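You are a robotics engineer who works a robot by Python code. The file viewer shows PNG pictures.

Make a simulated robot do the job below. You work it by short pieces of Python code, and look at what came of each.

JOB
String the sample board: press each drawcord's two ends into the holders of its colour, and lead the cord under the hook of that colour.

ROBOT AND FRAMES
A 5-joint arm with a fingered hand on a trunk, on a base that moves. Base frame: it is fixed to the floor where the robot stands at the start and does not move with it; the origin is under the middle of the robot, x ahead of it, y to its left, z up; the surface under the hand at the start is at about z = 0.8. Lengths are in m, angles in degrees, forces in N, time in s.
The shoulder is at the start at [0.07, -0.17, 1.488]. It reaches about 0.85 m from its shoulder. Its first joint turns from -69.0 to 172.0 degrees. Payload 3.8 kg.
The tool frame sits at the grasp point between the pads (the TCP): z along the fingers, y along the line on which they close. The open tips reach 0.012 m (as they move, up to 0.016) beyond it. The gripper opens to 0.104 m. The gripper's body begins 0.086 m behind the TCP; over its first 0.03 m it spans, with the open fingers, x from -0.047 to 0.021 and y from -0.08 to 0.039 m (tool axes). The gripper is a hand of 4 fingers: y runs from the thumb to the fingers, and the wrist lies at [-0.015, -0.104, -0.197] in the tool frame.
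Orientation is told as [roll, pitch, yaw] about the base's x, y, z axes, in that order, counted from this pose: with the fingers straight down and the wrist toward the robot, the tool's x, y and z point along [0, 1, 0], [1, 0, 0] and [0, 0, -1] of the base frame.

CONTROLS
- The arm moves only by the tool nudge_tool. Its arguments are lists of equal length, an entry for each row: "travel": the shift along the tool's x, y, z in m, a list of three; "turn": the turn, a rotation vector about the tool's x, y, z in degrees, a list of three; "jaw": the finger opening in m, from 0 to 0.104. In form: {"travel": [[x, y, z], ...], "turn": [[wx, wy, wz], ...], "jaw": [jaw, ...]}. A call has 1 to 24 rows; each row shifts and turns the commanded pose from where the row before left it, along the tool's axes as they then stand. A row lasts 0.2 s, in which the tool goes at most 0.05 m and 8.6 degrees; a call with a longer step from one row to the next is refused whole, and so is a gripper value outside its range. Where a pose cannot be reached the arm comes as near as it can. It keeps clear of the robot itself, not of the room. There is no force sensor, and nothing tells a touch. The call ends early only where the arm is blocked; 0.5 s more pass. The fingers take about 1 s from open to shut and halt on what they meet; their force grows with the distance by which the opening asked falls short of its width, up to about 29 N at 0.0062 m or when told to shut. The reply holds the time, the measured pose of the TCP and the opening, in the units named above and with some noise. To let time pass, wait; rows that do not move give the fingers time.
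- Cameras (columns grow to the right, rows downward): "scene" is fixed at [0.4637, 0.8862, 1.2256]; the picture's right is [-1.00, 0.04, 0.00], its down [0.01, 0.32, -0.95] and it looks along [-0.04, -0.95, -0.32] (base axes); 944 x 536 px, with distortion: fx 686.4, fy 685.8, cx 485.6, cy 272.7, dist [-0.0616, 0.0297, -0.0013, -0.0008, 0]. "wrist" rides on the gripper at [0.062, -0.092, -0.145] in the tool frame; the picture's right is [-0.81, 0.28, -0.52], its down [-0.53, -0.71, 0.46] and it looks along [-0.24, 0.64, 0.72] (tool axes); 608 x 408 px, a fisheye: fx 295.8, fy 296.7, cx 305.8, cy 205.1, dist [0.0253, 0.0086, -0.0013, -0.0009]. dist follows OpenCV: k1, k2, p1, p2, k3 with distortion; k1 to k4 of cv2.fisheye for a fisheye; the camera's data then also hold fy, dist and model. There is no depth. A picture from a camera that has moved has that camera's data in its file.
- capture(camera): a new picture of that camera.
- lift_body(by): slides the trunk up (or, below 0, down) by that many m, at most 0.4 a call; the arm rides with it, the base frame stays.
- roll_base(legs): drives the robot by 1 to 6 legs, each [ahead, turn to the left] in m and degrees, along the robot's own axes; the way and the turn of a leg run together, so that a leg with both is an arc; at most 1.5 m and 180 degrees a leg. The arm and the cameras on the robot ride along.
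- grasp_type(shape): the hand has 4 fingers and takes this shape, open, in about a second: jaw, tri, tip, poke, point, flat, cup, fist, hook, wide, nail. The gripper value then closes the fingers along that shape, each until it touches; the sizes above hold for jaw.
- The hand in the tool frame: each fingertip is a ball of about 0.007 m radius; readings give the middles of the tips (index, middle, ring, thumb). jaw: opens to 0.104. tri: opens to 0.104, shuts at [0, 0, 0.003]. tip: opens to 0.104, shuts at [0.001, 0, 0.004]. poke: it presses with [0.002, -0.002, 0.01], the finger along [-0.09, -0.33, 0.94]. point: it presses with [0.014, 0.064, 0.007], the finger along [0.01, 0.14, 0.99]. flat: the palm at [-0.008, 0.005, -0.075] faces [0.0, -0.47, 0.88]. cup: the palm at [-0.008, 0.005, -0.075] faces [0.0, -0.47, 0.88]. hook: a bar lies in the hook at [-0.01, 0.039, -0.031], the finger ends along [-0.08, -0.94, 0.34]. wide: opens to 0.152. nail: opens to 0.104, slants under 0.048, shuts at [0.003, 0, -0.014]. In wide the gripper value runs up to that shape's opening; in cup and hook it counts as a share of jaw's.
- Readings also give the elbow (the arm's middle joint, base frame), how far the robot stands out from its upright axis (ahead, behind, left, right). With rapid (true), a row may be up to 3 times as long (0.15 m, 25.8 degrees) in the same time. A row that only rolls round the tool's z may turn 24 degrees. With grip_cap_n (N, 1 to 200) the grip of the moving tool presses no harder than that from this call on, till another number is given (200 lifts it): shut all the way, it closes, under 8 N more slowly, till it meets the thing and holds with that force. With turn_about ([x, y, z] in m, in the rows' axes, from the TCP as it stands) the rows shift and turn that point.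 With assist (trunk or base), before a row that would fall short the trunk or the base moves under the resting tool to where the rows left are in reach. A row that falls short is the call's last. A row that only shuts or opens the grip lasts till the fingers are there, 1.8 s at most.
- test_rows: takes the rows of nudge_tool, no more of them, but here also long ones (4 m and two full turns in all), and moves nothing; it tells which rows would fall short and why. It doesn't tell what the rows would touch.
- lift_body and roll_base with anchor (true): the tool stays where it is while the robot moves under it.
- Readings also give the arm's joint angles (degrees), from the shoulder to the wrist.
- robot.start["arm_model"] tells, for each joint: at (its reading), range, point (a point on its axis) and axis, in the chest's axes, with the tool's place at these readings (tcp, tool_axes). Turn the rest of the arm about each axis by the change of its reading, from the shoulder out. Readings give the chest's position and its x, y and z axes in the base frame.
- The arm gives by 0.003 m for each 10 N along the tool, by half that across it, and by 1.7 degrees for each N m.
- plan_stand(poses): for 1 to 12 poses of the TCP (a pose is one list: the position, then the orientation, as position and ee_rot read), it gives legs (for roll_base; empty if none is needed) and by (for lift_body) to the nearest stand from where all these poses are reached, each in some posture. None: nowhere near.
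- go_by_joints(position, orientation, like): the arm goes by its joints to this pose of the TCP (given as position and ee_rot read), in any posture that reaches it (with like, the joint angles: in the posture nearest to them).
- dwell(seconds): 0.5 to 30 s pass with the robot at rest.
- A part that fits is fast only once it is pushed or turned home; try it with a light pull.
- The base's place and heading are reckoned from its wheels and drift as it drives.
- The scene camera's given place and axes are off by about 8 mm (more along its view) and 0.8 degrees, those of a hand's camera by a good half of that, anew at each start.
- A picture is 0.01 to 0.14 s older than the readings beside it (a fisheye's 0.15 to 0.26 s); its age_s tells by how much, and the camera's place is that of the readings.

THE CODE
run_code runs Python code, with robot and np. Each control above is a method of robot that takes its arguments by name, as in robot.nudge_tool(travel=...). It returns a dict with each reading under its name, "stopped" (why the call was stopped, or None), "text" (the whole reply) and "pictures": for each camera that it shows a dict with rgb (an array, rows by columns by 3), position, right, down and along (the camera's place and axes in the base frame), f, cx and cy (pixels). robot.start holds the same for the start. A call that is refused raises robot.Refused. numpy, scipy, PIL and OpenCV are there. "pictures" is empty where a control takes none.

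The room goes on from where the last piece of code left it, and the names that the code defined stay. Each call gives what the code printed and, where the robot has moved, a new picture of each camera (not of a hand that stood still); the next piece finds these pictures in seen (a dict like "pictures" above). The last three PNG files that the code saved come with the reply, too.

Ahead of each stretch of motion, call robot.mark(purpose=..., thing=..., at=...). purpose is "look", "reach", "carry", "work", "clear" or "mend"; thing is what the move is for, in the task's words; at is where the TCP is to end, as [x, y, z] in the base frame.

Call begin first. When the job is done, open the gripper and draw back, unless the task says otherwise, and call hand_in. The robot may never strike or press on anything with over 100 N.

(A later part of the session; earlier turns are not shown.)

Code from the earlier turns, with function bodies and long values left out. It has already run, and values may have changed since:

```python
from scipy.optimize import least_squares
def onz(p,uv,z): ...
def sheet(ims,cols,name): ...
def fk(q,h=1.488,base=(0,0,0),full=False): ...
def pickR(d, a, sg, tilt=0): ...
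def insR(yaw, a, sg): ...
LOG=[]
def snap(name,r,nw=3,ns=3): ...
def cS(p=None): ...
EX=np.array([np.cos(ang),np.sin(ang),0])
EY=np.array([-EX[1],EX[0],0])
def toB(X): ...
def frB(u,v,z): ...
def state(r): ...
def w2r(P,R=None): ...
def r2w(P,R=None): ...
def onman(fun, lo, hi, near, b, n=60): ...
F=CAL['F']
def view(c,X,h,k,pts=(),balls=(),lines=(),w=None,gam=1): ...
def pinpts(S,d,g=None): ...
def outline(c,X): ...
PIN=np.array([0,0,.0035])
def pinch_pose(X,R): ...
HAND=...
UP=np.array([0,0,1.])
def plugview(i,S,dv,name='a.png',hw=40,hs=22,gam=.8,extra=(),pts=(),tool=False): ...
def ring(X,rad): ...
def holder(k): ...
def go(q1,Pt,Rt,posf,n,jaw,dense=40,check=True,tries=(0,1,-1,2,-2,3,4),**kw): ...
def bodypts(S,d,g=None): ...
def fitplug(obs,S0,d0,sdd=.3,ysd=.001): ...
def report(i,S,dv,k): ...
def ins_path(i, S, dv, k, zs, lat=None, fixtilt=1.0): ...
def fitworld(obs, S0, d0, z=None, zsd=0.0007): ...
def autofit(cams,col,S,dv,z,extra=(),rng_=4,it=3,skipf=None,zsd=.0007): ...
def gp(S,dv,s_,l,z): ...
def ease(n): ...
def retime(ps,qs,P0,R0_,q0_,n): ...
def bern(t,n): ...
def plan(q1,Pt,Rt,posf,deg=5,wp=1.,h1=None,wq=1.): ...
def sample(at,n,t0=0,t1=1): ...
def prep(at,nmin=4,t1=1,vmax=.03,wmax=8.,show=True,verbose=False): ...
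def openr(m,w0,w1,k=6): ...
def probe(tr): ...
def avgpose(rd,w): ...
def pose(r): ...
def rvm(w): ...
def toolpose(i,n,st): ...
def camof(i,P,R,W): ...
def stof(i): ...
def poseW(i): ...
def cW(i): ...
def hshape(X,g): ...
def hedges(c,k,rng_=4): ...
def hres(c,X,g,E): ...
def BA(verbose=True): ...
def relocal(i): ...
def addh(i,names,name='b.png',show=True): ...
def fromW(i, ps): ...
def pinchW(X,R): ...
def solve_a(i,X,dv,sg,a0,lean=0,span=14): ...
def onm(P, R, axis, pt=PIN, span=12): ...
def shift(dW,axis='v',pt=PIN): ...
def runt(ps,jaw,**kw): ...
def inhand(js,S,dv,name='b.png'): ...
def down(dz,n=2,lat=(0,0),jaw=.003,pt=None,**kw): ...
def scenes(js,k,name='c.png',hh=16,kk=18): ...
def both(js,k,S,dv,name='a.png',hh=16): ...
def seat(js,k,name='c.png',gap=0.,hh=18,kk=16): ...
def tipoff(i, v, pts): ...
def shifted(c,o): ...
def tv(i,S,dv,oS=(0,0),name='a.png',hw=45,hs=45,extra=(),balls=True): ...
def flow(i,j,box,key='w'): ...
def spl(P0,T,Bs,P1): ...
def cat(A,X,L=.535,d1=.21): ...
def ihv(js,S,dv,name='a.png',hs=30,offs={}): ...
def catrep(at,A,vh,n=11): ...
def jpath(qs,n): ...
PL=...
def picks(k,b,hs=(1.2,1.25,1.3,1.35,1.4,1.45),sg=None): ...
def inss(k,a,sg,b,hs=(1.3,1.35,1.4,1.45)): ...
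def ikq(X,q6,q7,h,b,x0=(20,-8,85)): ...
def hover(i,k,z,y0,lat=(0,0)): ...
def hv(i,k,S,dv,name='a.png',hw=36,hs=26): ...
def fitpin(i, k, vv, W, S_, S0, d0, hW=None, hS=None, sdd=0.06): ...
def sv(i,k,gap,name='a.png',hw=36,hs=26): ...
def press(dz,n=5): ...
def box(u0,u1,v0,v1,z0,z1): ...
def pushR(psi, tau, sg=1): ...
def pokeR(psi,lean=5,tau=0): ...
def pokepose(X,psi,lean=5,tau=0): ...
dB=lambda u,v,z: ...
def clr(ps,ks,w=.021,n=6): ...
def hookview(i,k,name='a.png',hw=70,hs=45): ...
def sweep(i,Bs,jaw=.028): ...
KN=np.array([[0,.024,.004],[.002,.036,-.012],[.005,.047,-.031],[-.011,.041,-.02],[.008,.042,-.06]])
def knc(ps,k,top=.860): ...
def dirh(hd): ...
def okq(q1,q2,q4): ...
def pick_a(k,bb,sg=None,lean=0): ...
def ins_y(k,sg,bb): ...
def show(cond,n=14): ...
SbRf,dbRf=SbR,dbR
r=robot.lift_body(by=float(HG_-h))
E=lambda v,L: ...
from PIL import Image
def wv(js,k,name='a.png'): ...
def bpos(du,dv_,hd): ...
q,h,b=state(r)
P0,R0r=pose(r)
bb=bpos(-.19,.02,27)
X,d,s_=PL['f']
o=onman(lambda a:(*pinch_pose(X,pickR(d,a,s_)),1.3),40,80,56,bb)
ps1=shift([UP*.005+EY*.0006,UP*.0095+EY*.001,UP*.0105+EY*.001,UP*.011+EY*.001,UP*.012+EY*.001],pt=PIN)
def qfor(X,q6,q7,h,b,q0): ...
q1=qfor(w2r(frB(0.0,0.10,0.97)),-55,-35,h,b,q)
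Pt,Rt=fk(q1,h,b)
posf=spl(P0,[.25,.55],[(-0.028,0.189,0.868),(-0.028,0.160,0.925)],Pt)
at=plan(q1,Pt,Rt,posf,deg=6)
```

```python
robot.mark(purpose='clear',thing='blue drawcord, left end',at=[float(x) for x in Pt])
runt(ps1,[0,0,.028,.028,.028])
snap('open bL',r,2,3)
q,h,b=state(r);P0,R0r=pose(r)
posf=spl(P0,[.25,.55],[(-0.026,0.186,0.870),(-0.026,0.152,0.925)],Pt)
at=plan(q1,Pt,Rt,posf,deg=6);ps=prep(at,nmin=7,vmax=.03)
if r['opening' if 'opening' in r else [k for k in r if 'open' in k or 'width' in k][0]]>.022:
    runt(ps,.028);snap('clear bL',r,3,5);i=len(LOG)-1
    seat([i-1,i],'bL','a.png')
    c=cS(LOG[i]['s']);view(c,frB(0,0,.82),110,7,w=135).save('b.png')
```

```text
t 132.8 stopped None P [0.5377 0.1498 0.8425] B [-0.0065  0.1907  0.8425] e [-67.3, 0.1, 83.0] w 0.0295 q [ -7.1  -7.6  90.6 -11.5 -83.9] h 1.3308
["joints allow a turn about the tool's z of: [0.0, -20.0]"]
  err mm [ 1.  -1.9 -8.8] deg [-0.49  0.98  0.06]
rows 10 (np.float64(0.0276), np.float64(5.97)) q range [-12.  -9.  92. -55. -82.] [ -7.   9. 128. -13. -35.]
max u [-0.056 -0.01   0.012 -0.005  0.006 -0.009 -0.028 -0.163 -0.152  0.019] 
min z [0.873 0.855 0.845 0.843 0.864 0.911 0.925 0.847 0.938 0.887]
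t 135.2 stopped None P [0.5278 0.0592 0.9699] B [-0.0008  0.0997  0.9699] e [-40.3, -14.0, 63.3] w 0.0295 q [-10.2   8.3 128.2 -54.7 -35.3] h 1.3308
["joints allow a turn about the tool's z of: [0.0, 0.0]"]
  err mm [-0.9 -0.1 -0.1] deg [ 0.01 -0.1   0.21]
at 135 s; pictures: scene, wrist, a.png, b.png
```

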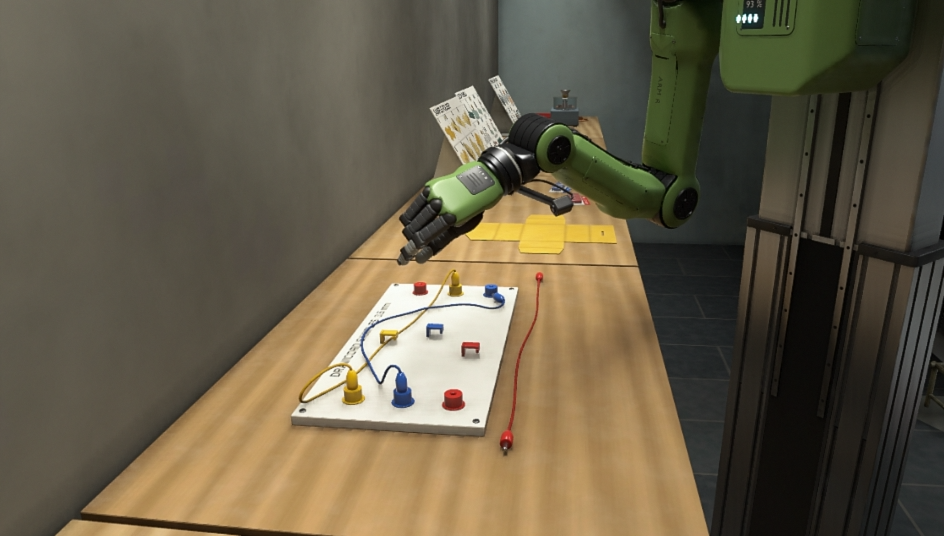

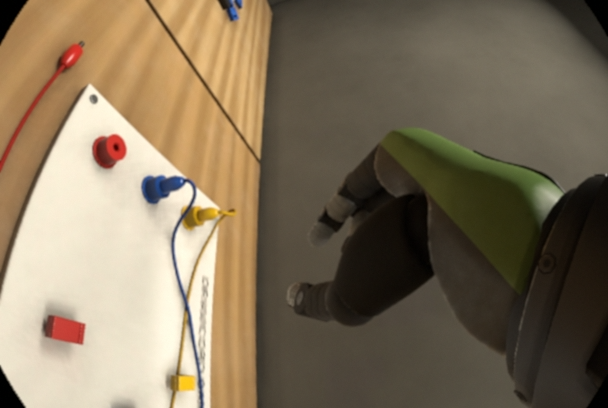

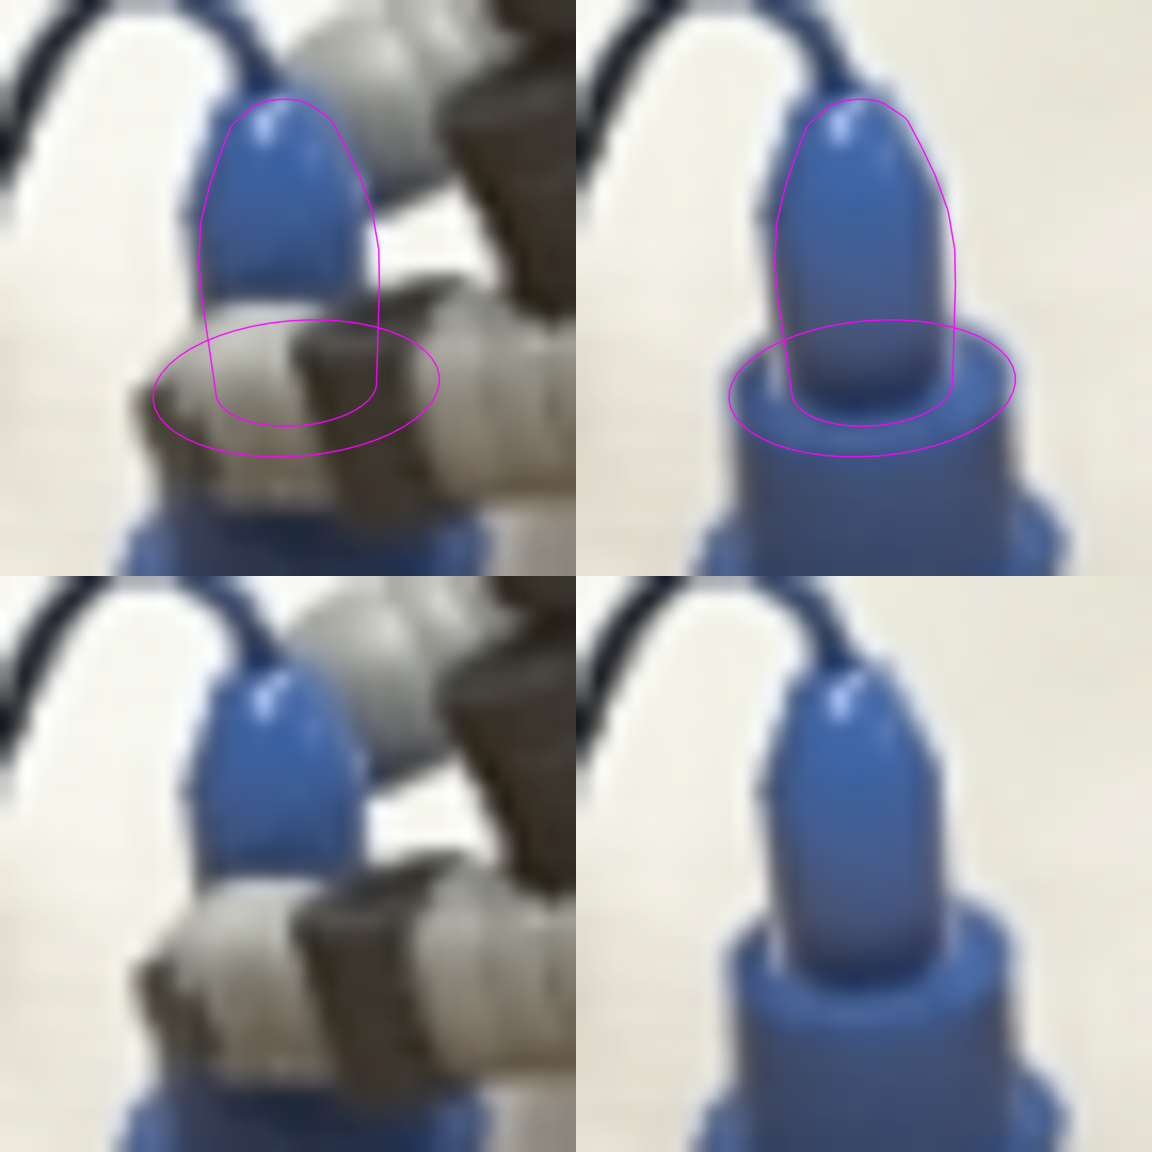

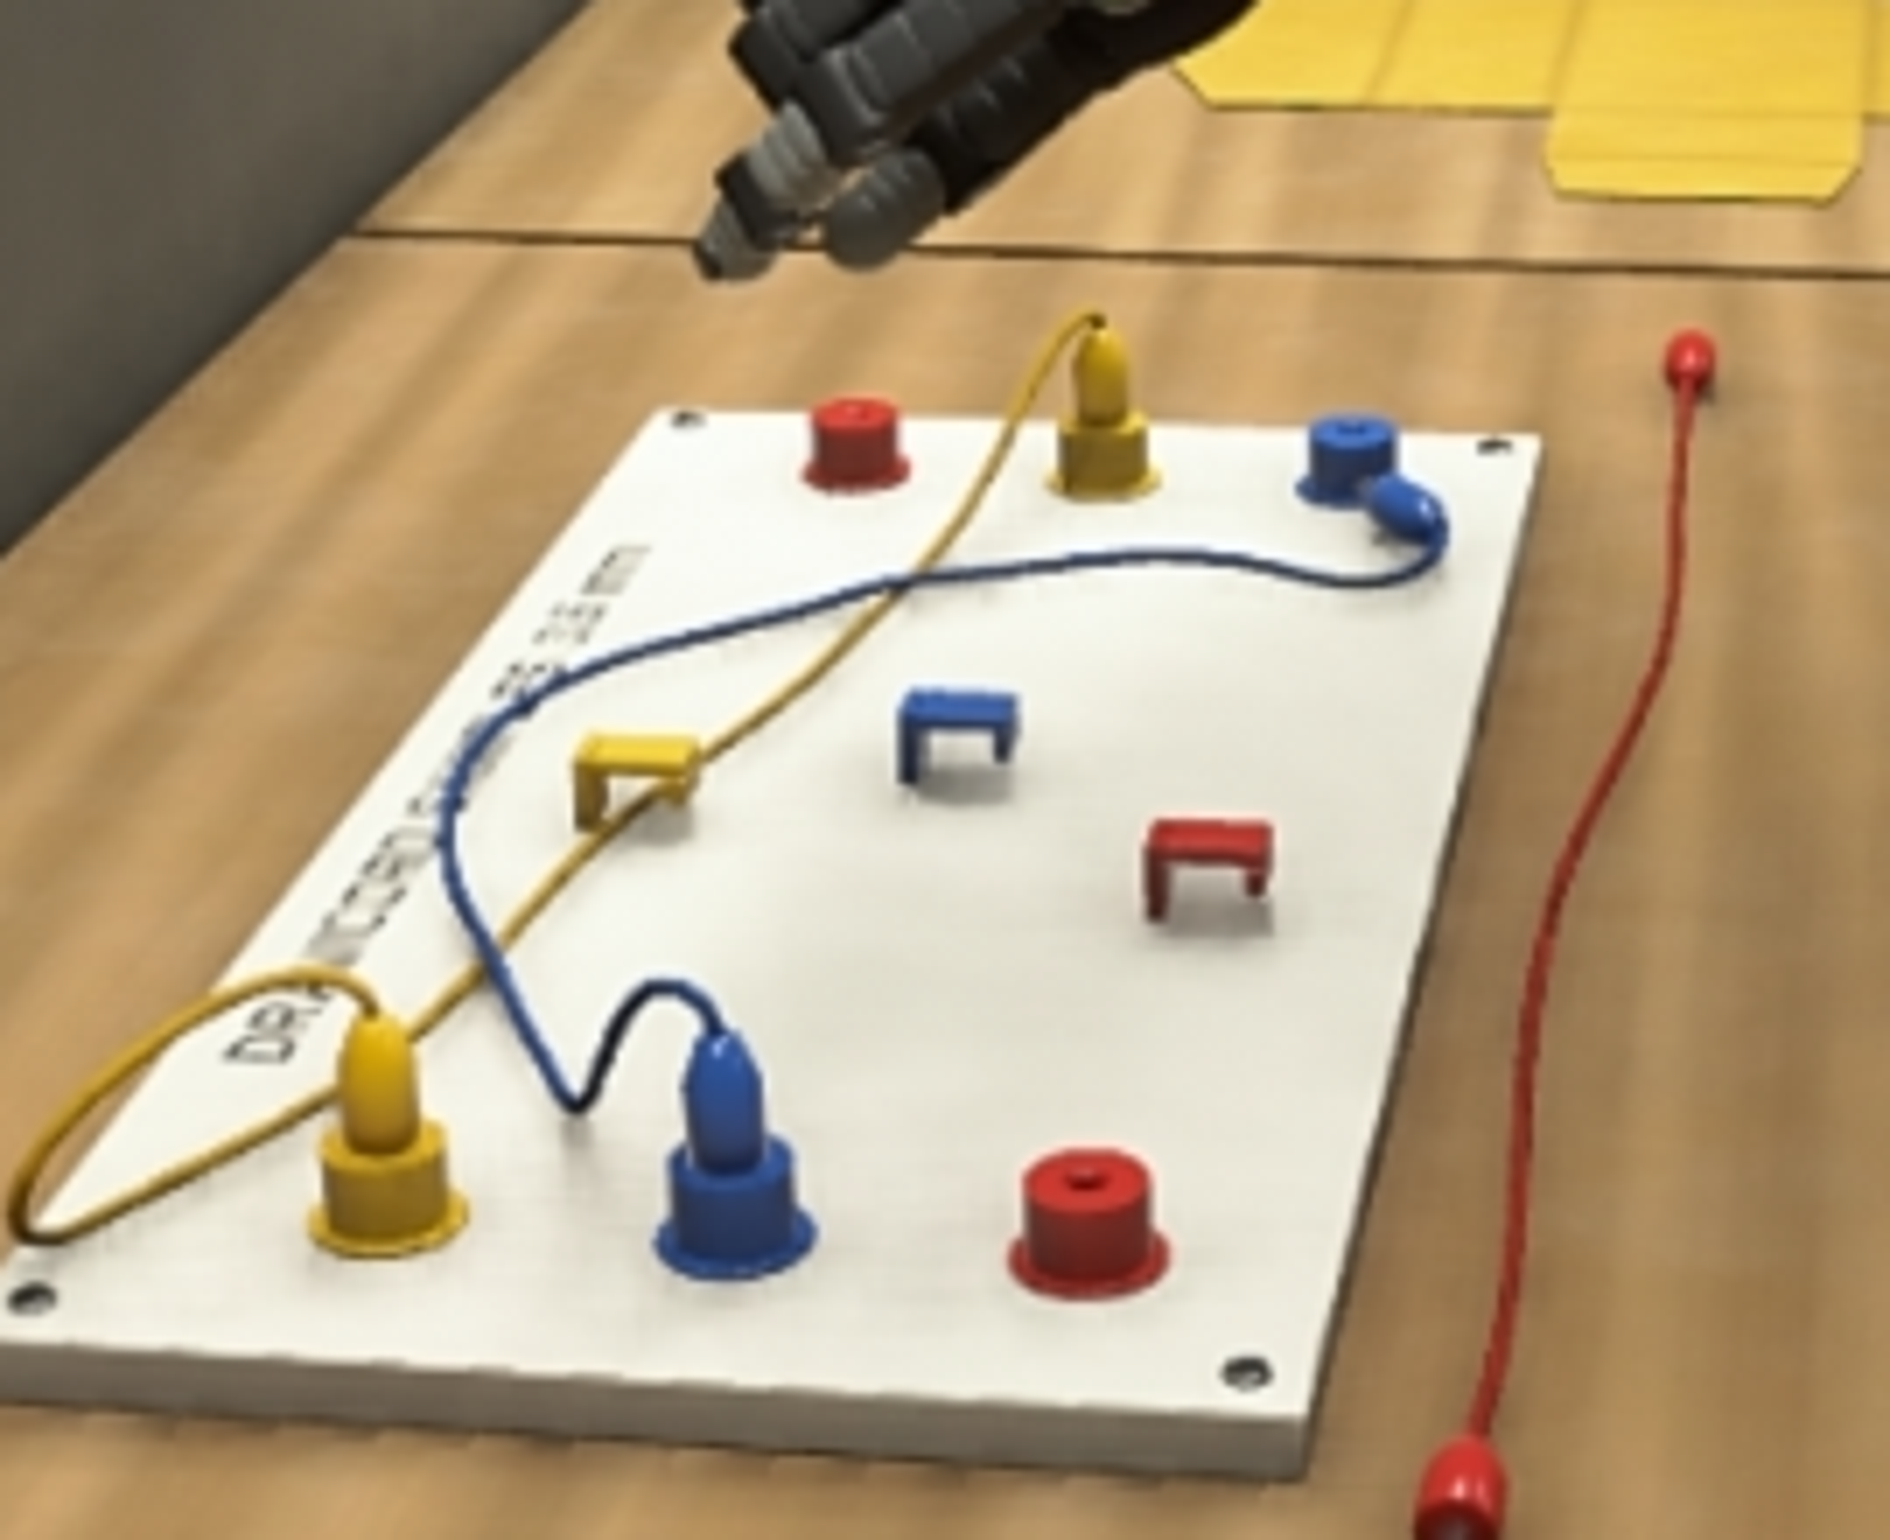

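```python
i=len(LOG)-1
S0=frB(-.137,.245,.808);d0=EY.copy()
cor=[frB(-.115,.15,.815),frB(-.115,.235,.815),frB(-.06,.235,.815)];cor2=[frB(-.115,.235,.815),frB(-.115,.235,.802)]
cams=[cS(LOG[i]['s']),cW(i),cW(67)]
vv=[view(c,S0,h_,450//h_,gam=.8,lines=[outline(c,bodypts(S0,d0)),outline(c,pinpts(S0,d0)),cor,cor2]) for c,h_ in zip(cams,(36,45,45))]
sheet(vv,2,'a.png'); print(KN)
```

```text
[[ 0.     0.024  0.004]
 [ 0.002  0.036 -0.012]
 [ 0.005  0.047 -0.031]
 [-0.011  0.041 -0.02 ]
 [ 0.008  0.042 -0.06 ]]
at 135 s; pictures: a.png
```

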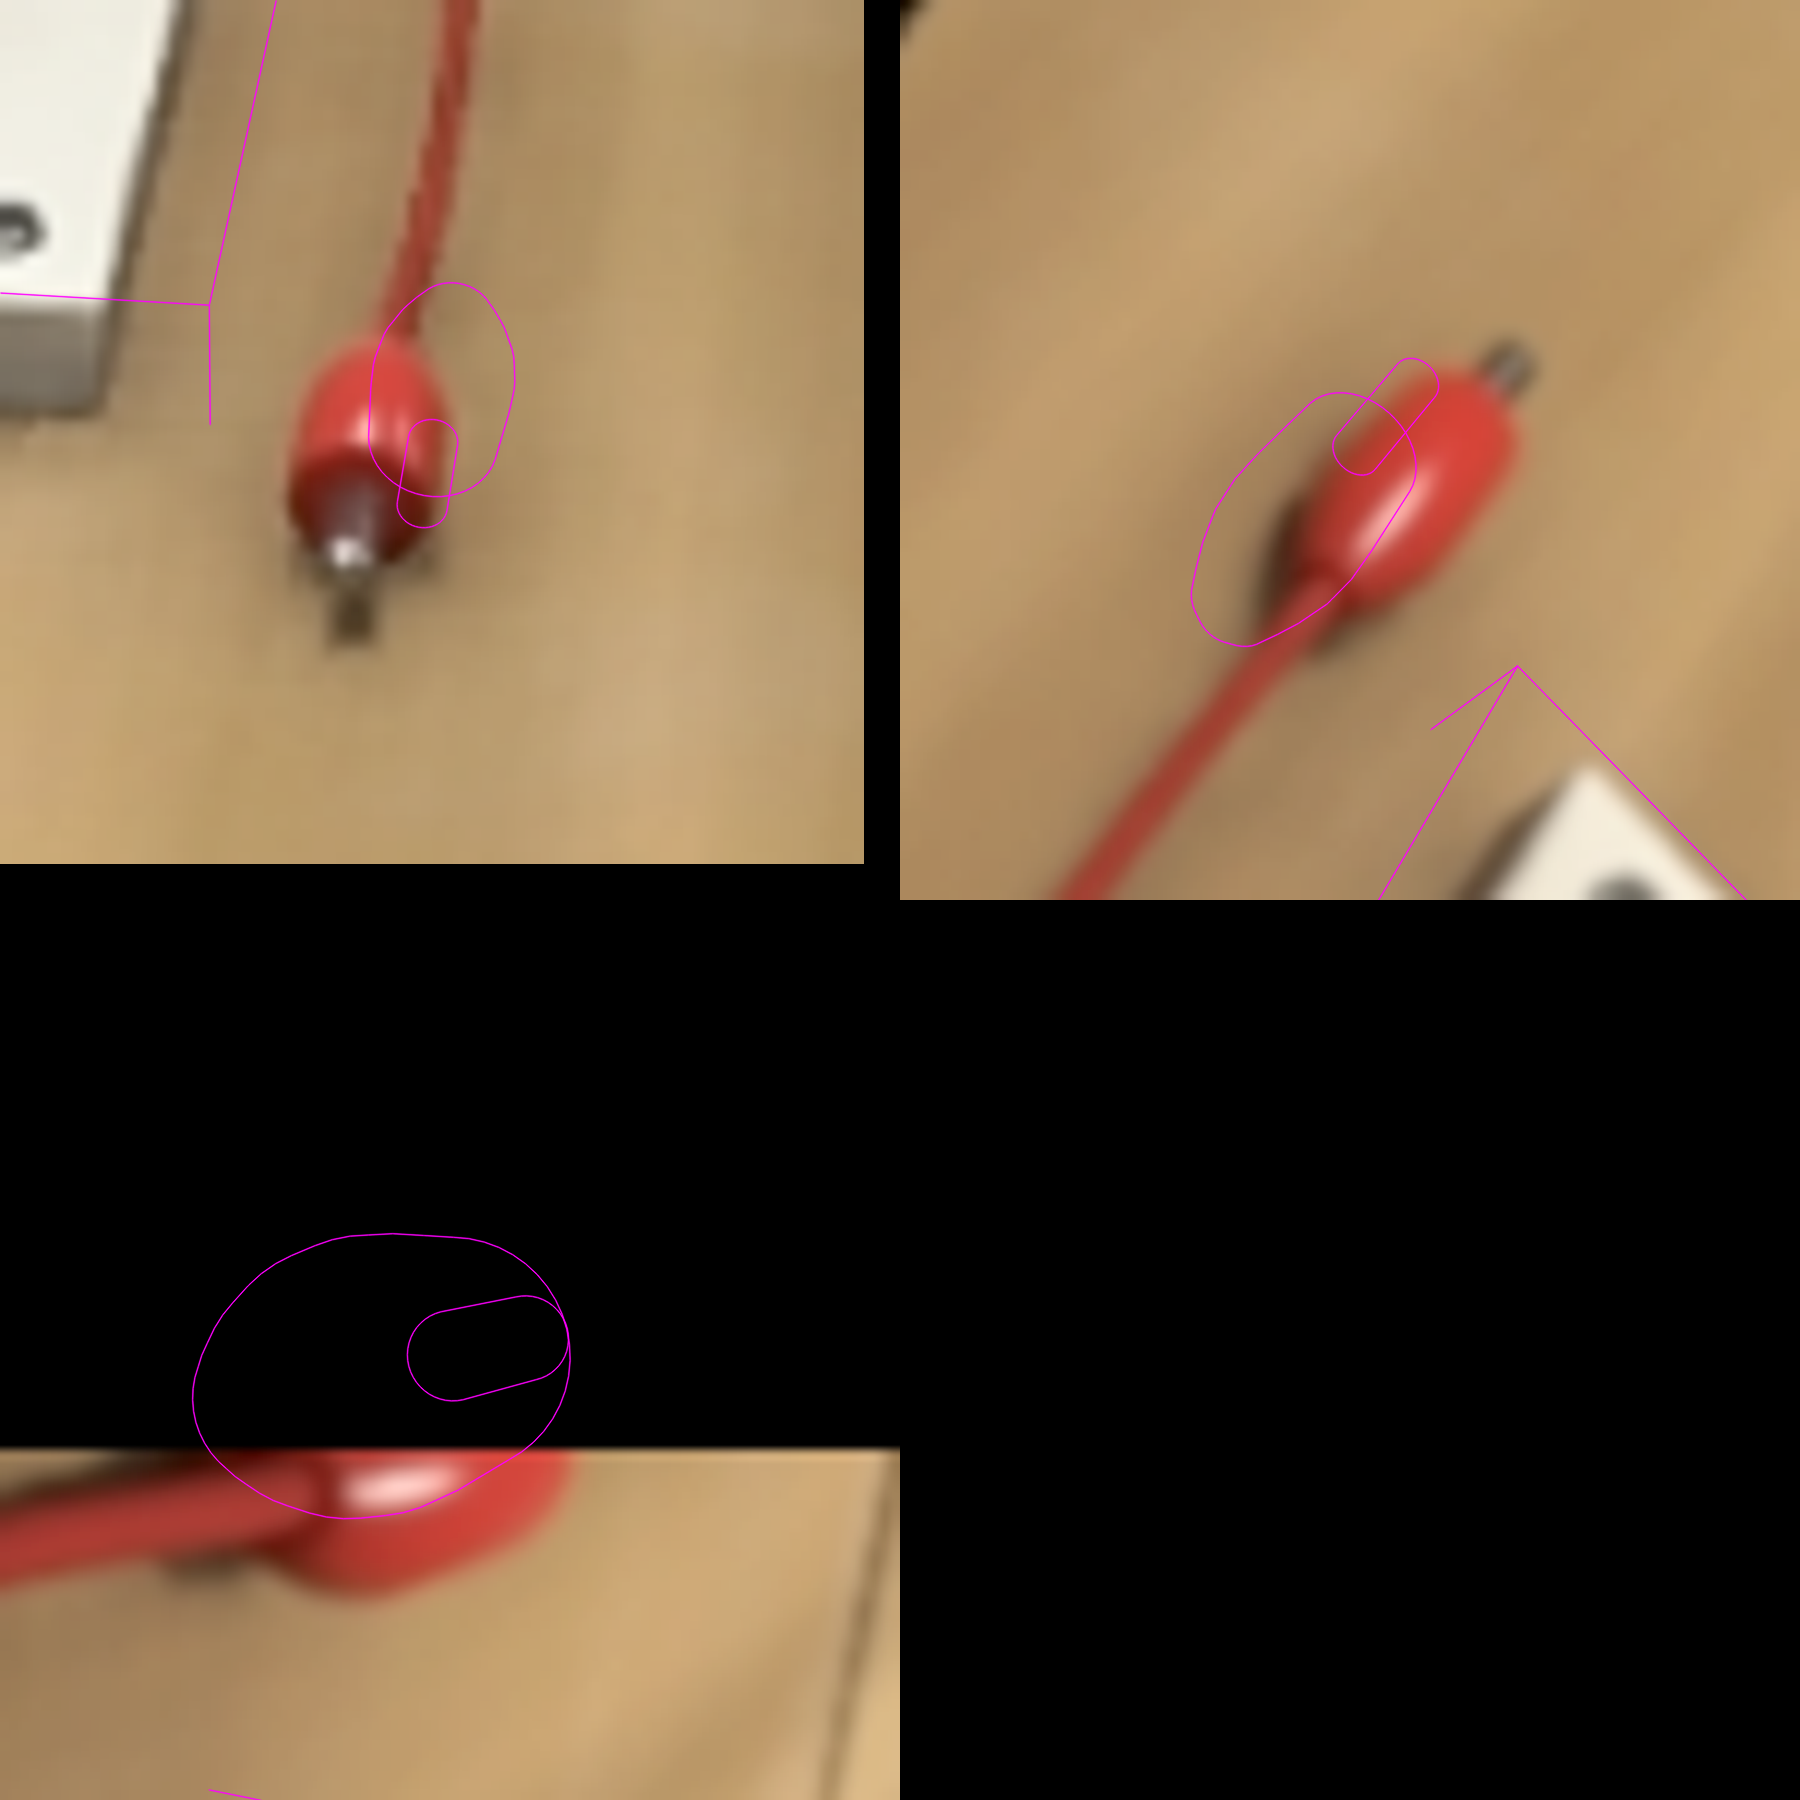

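```python
print('corner',toB(onz(cams[0],vv[0].inv(103,313),.815)),toB(onz(cams[1],vv[1].inv(1589-900,765),.815)))
S0=onz(cams[0],vv[0].inv(358,505),.8075)
SrL,drL=autofit(cams[:2],'r',S0,d0,.8075,extra=[(cams[0],'tip',vv[0].inv(350,552)),(cams[1],'tip',vv[1].inv(1515-900,358))])
# red right plug, scene only
S0=frB(-.138,-.314,.8075);d0=-EY
c=cams[0]
v2=[view(c_,SrL,h_,450//h_,gam=.8,lines=[outline(c_,bodypts(SrL,drL)),outline(c_,pinpts(SrL,drL))]) for c_,h_ in zip(cams[:2],(36,45))]+[view(c,S0,22,20,gam=.8,lines=[outline(c,bodypts(S0,d0)),outline(c,pinpts(S0,d0))]),view(c,SbRf,22,20,gam=.8,lines=[outline(c,bodypts(SbRf,dbRf)),outline(c,pinpts(SbRf,dbRf))])]
sheet(v2,2,'a.png')
```

```text
corner [-0.1053  0.2375  0.815 ] [-0.1044  0.233   0.815 ]
S [-0.1313  0.255   0.8082] mid z 0.8074 heading 80.5 pitch 4.0 cost 14.6
S [-0.1313  0.2549  0.8082] mid z 0.8075 heading 80.5 pitch 3.9 cost 12.3
S [-0.1313  0.2549  0.8082] mid z 0.8074 heading 80.6 pitch 4.1 cost 12.8
at 135 s; pictures: a.png
```

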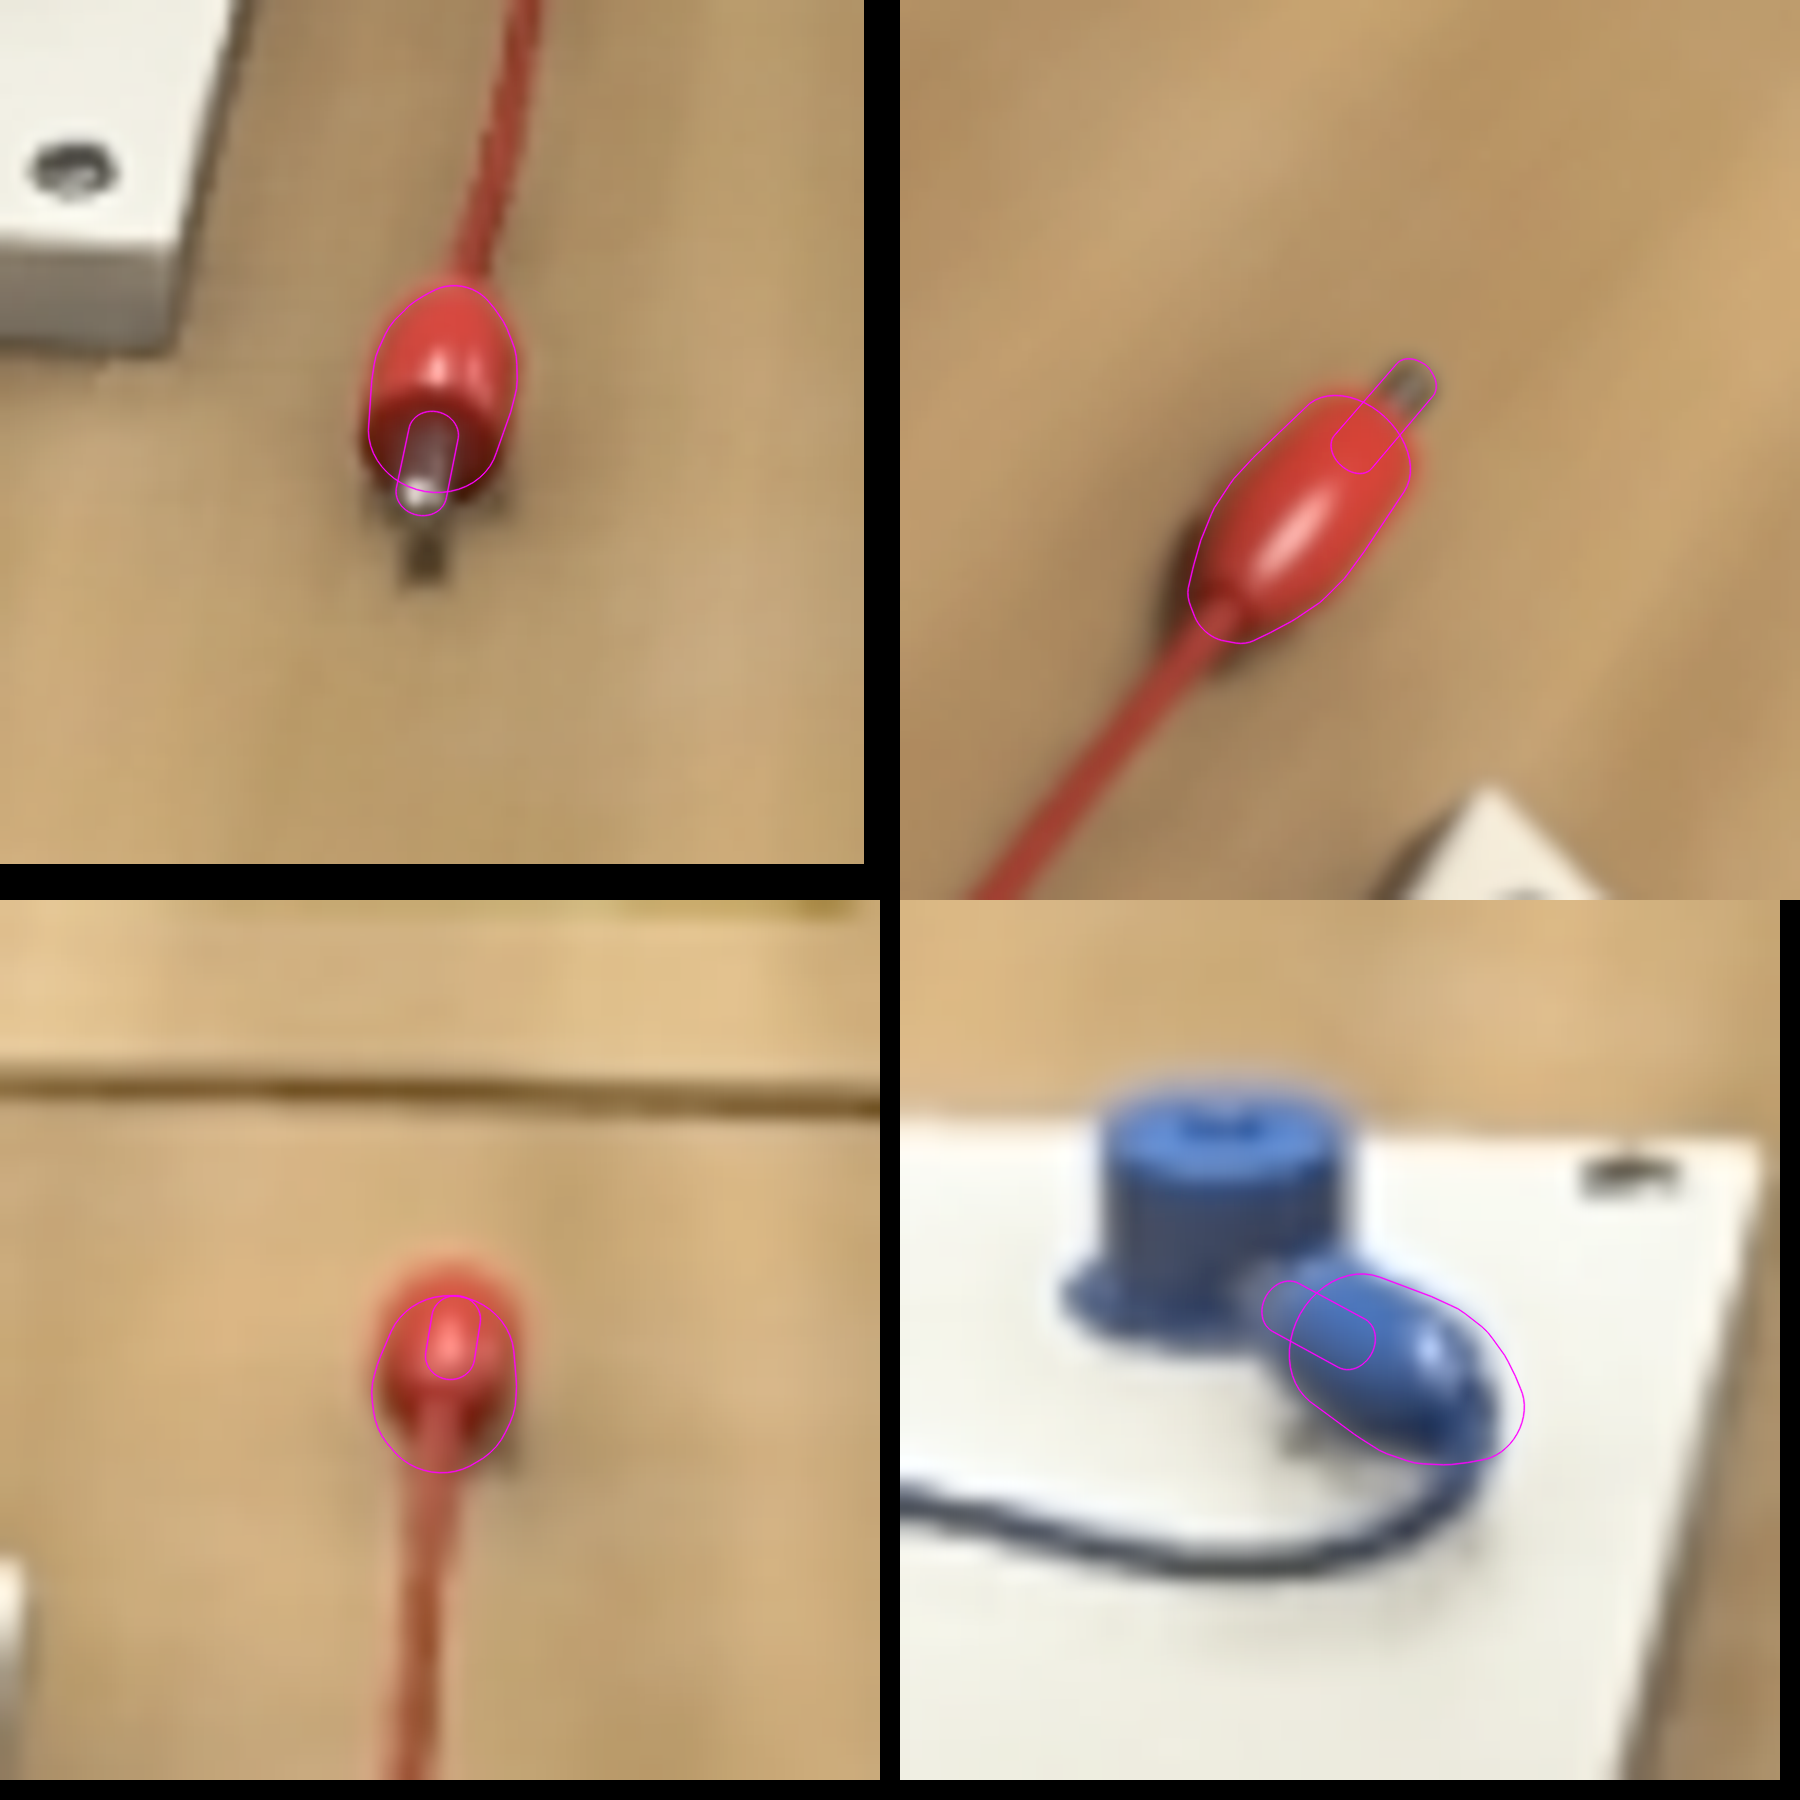

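```python
PL['rL']=(gp(SrL,np.r_[drL[:2],0]/np.linalg.norm(drL[:2]),.0115,0,.811),np.r_[drL[:2],0]/np.linalg.norm(drL[:2]),1)
PL['rR']=(frB(-.138,-.309,.811),-EY,-1)
for k in ('rR','bR'):
  for a in (46,52,58,64):
    ps=[]
    for y in (40,50,60,70,80,90,100):
        R=insR(y,a,-1);ps.append(w2r(F['h'+k]+UP*.009-R@PIN,R))
    print(k,a,end=' ');knc(ps,'yR')
print(HAND)
im=Image.fromarray(LOG[66]['s']['rgb']).crop((190,220,380,420)).resize((950,1000),Image.BICUBIC);im2=Image.fromarray(LOG[74]['s']['rgb']).crop((380,260,580,430)).resize((1000,850),Image.BICUBIC);sheet([im,im2],2,'a.png')
print([(j,LOG[j]['name']) for j in range(len(LOG))])
```

```text
rR 46 yR [ 6.  8. 13. 16. 20. 25. 31.]
rR 52 yR [ 2.  6. 12. 16. 21. 26. 33.]
rR 58 yR [-2.  5. 12. 16. 22. 27. 34.]
rR 64 yR [-4.  5. 12. 17. 22. 28. 35.]
bR 46 yR [30. 27. 23. 17. 12.  3. -3.]
bR 52 yR [30. 27. 24. 18. 13.  5. -3.]
bR 58 yR [30. 27. 24. 18. 13.  6. -3.]
bR 64 yR [30. 27. 24. 19. 14.  8. -2.]
[[ 0.01    0.036  -0.088 ]
 [ 0.005   0.0505 -0.031 ]
 [ 0.      0.035   0.003 ]
 [ 0.     -0.035   0.003 ]
 [-0.011   0.041  -0.02  ]
 [-0.04    0.036  -0.07  ]
 [-0.047   0.     -0.09  ]
 [ 0.062  -0.092  -0.145 ]
 [-0.015  -0.104  -0.197 ]
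 [-0.035   0.035  -0.022 ]]
[(0, 'start'), (1, 'turn'), (2, 'above yR high'), (3, 'above yR'), (4, 'astride yR'), (5, 'pinched yR'), (6, 'carry yR mid'), (7, 'hover hyR'), (8, 'mouth hyR'), (9, 'pressed hyR'), (10, 'over fallen yR'), (11, 'astride fallen yR'), (12, 'narrowed fallen yR'), (13, 'shifted fallen yR'), (14, 'shifted fallen yR'), (15, 'pinched fallen yR'), (16, 'lifted yR'), (17, 'hover2 hyR'), (18, 'dip hyR'), (19, 'press1 hyR'), (20, 'press2 hyR'), (21, 'regrip hyR'), (22, 'closed hyR'), (23, 'press hyR'), (24, 'press2 hyR'), (25, 'press3 hyR'), (26, 'pull hyR'), (27, 'open hyR'), (28, 'over yL'), (29, 'near yL'), (30, 'at yL'), (31, 'grip yL'), (32, 'grip yL2'), (33, 'lift yL'), (34, 'dwell yL'), (35, 'dwell2 yL'), (36, 'up yL'), (37, 'top yL'), (38, 'low yL'), (39, 'turned yL'), (40, 'hover hyL'), (41, 'mouth hyL'), (42, 'in hyL'), (43, 'in2 hyL'), (44, 'regrip hyL'), (45, 'press hyL'), (46, 'straighten hyL'), (47, 'straighten2 hyL'), (48, 'press2 hyL'), (49, 'press3 hyL'), (50, 'open hyL'), (51, 'over yhook'), (52, 'pushed y'), (53, 'above y hook'), (54, 'near bR'), (55, 'at bR'), (56, 'at bR2'), (57, 'grip bR'), (58, 'up bR'), (59, 'mid bR'), (60, 'hover hbR'), (61, 'mouth hbR'), (62, 'dip hbR'), (63, 'near bL'), (64, 'light bL'), (65, 'seat bL'), (66, 'lift bL'), (67, 'hover bL'), (68, 'mouth bL'), (69, 'dip bL'), (70, 'dip bL2'), (71, 'dip bL3'), (72, 'press bL'), (73, 'press bL2'), (74, 'open bL'), (75, 'clear bL')]
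at 135 s; pictures: a.png
```

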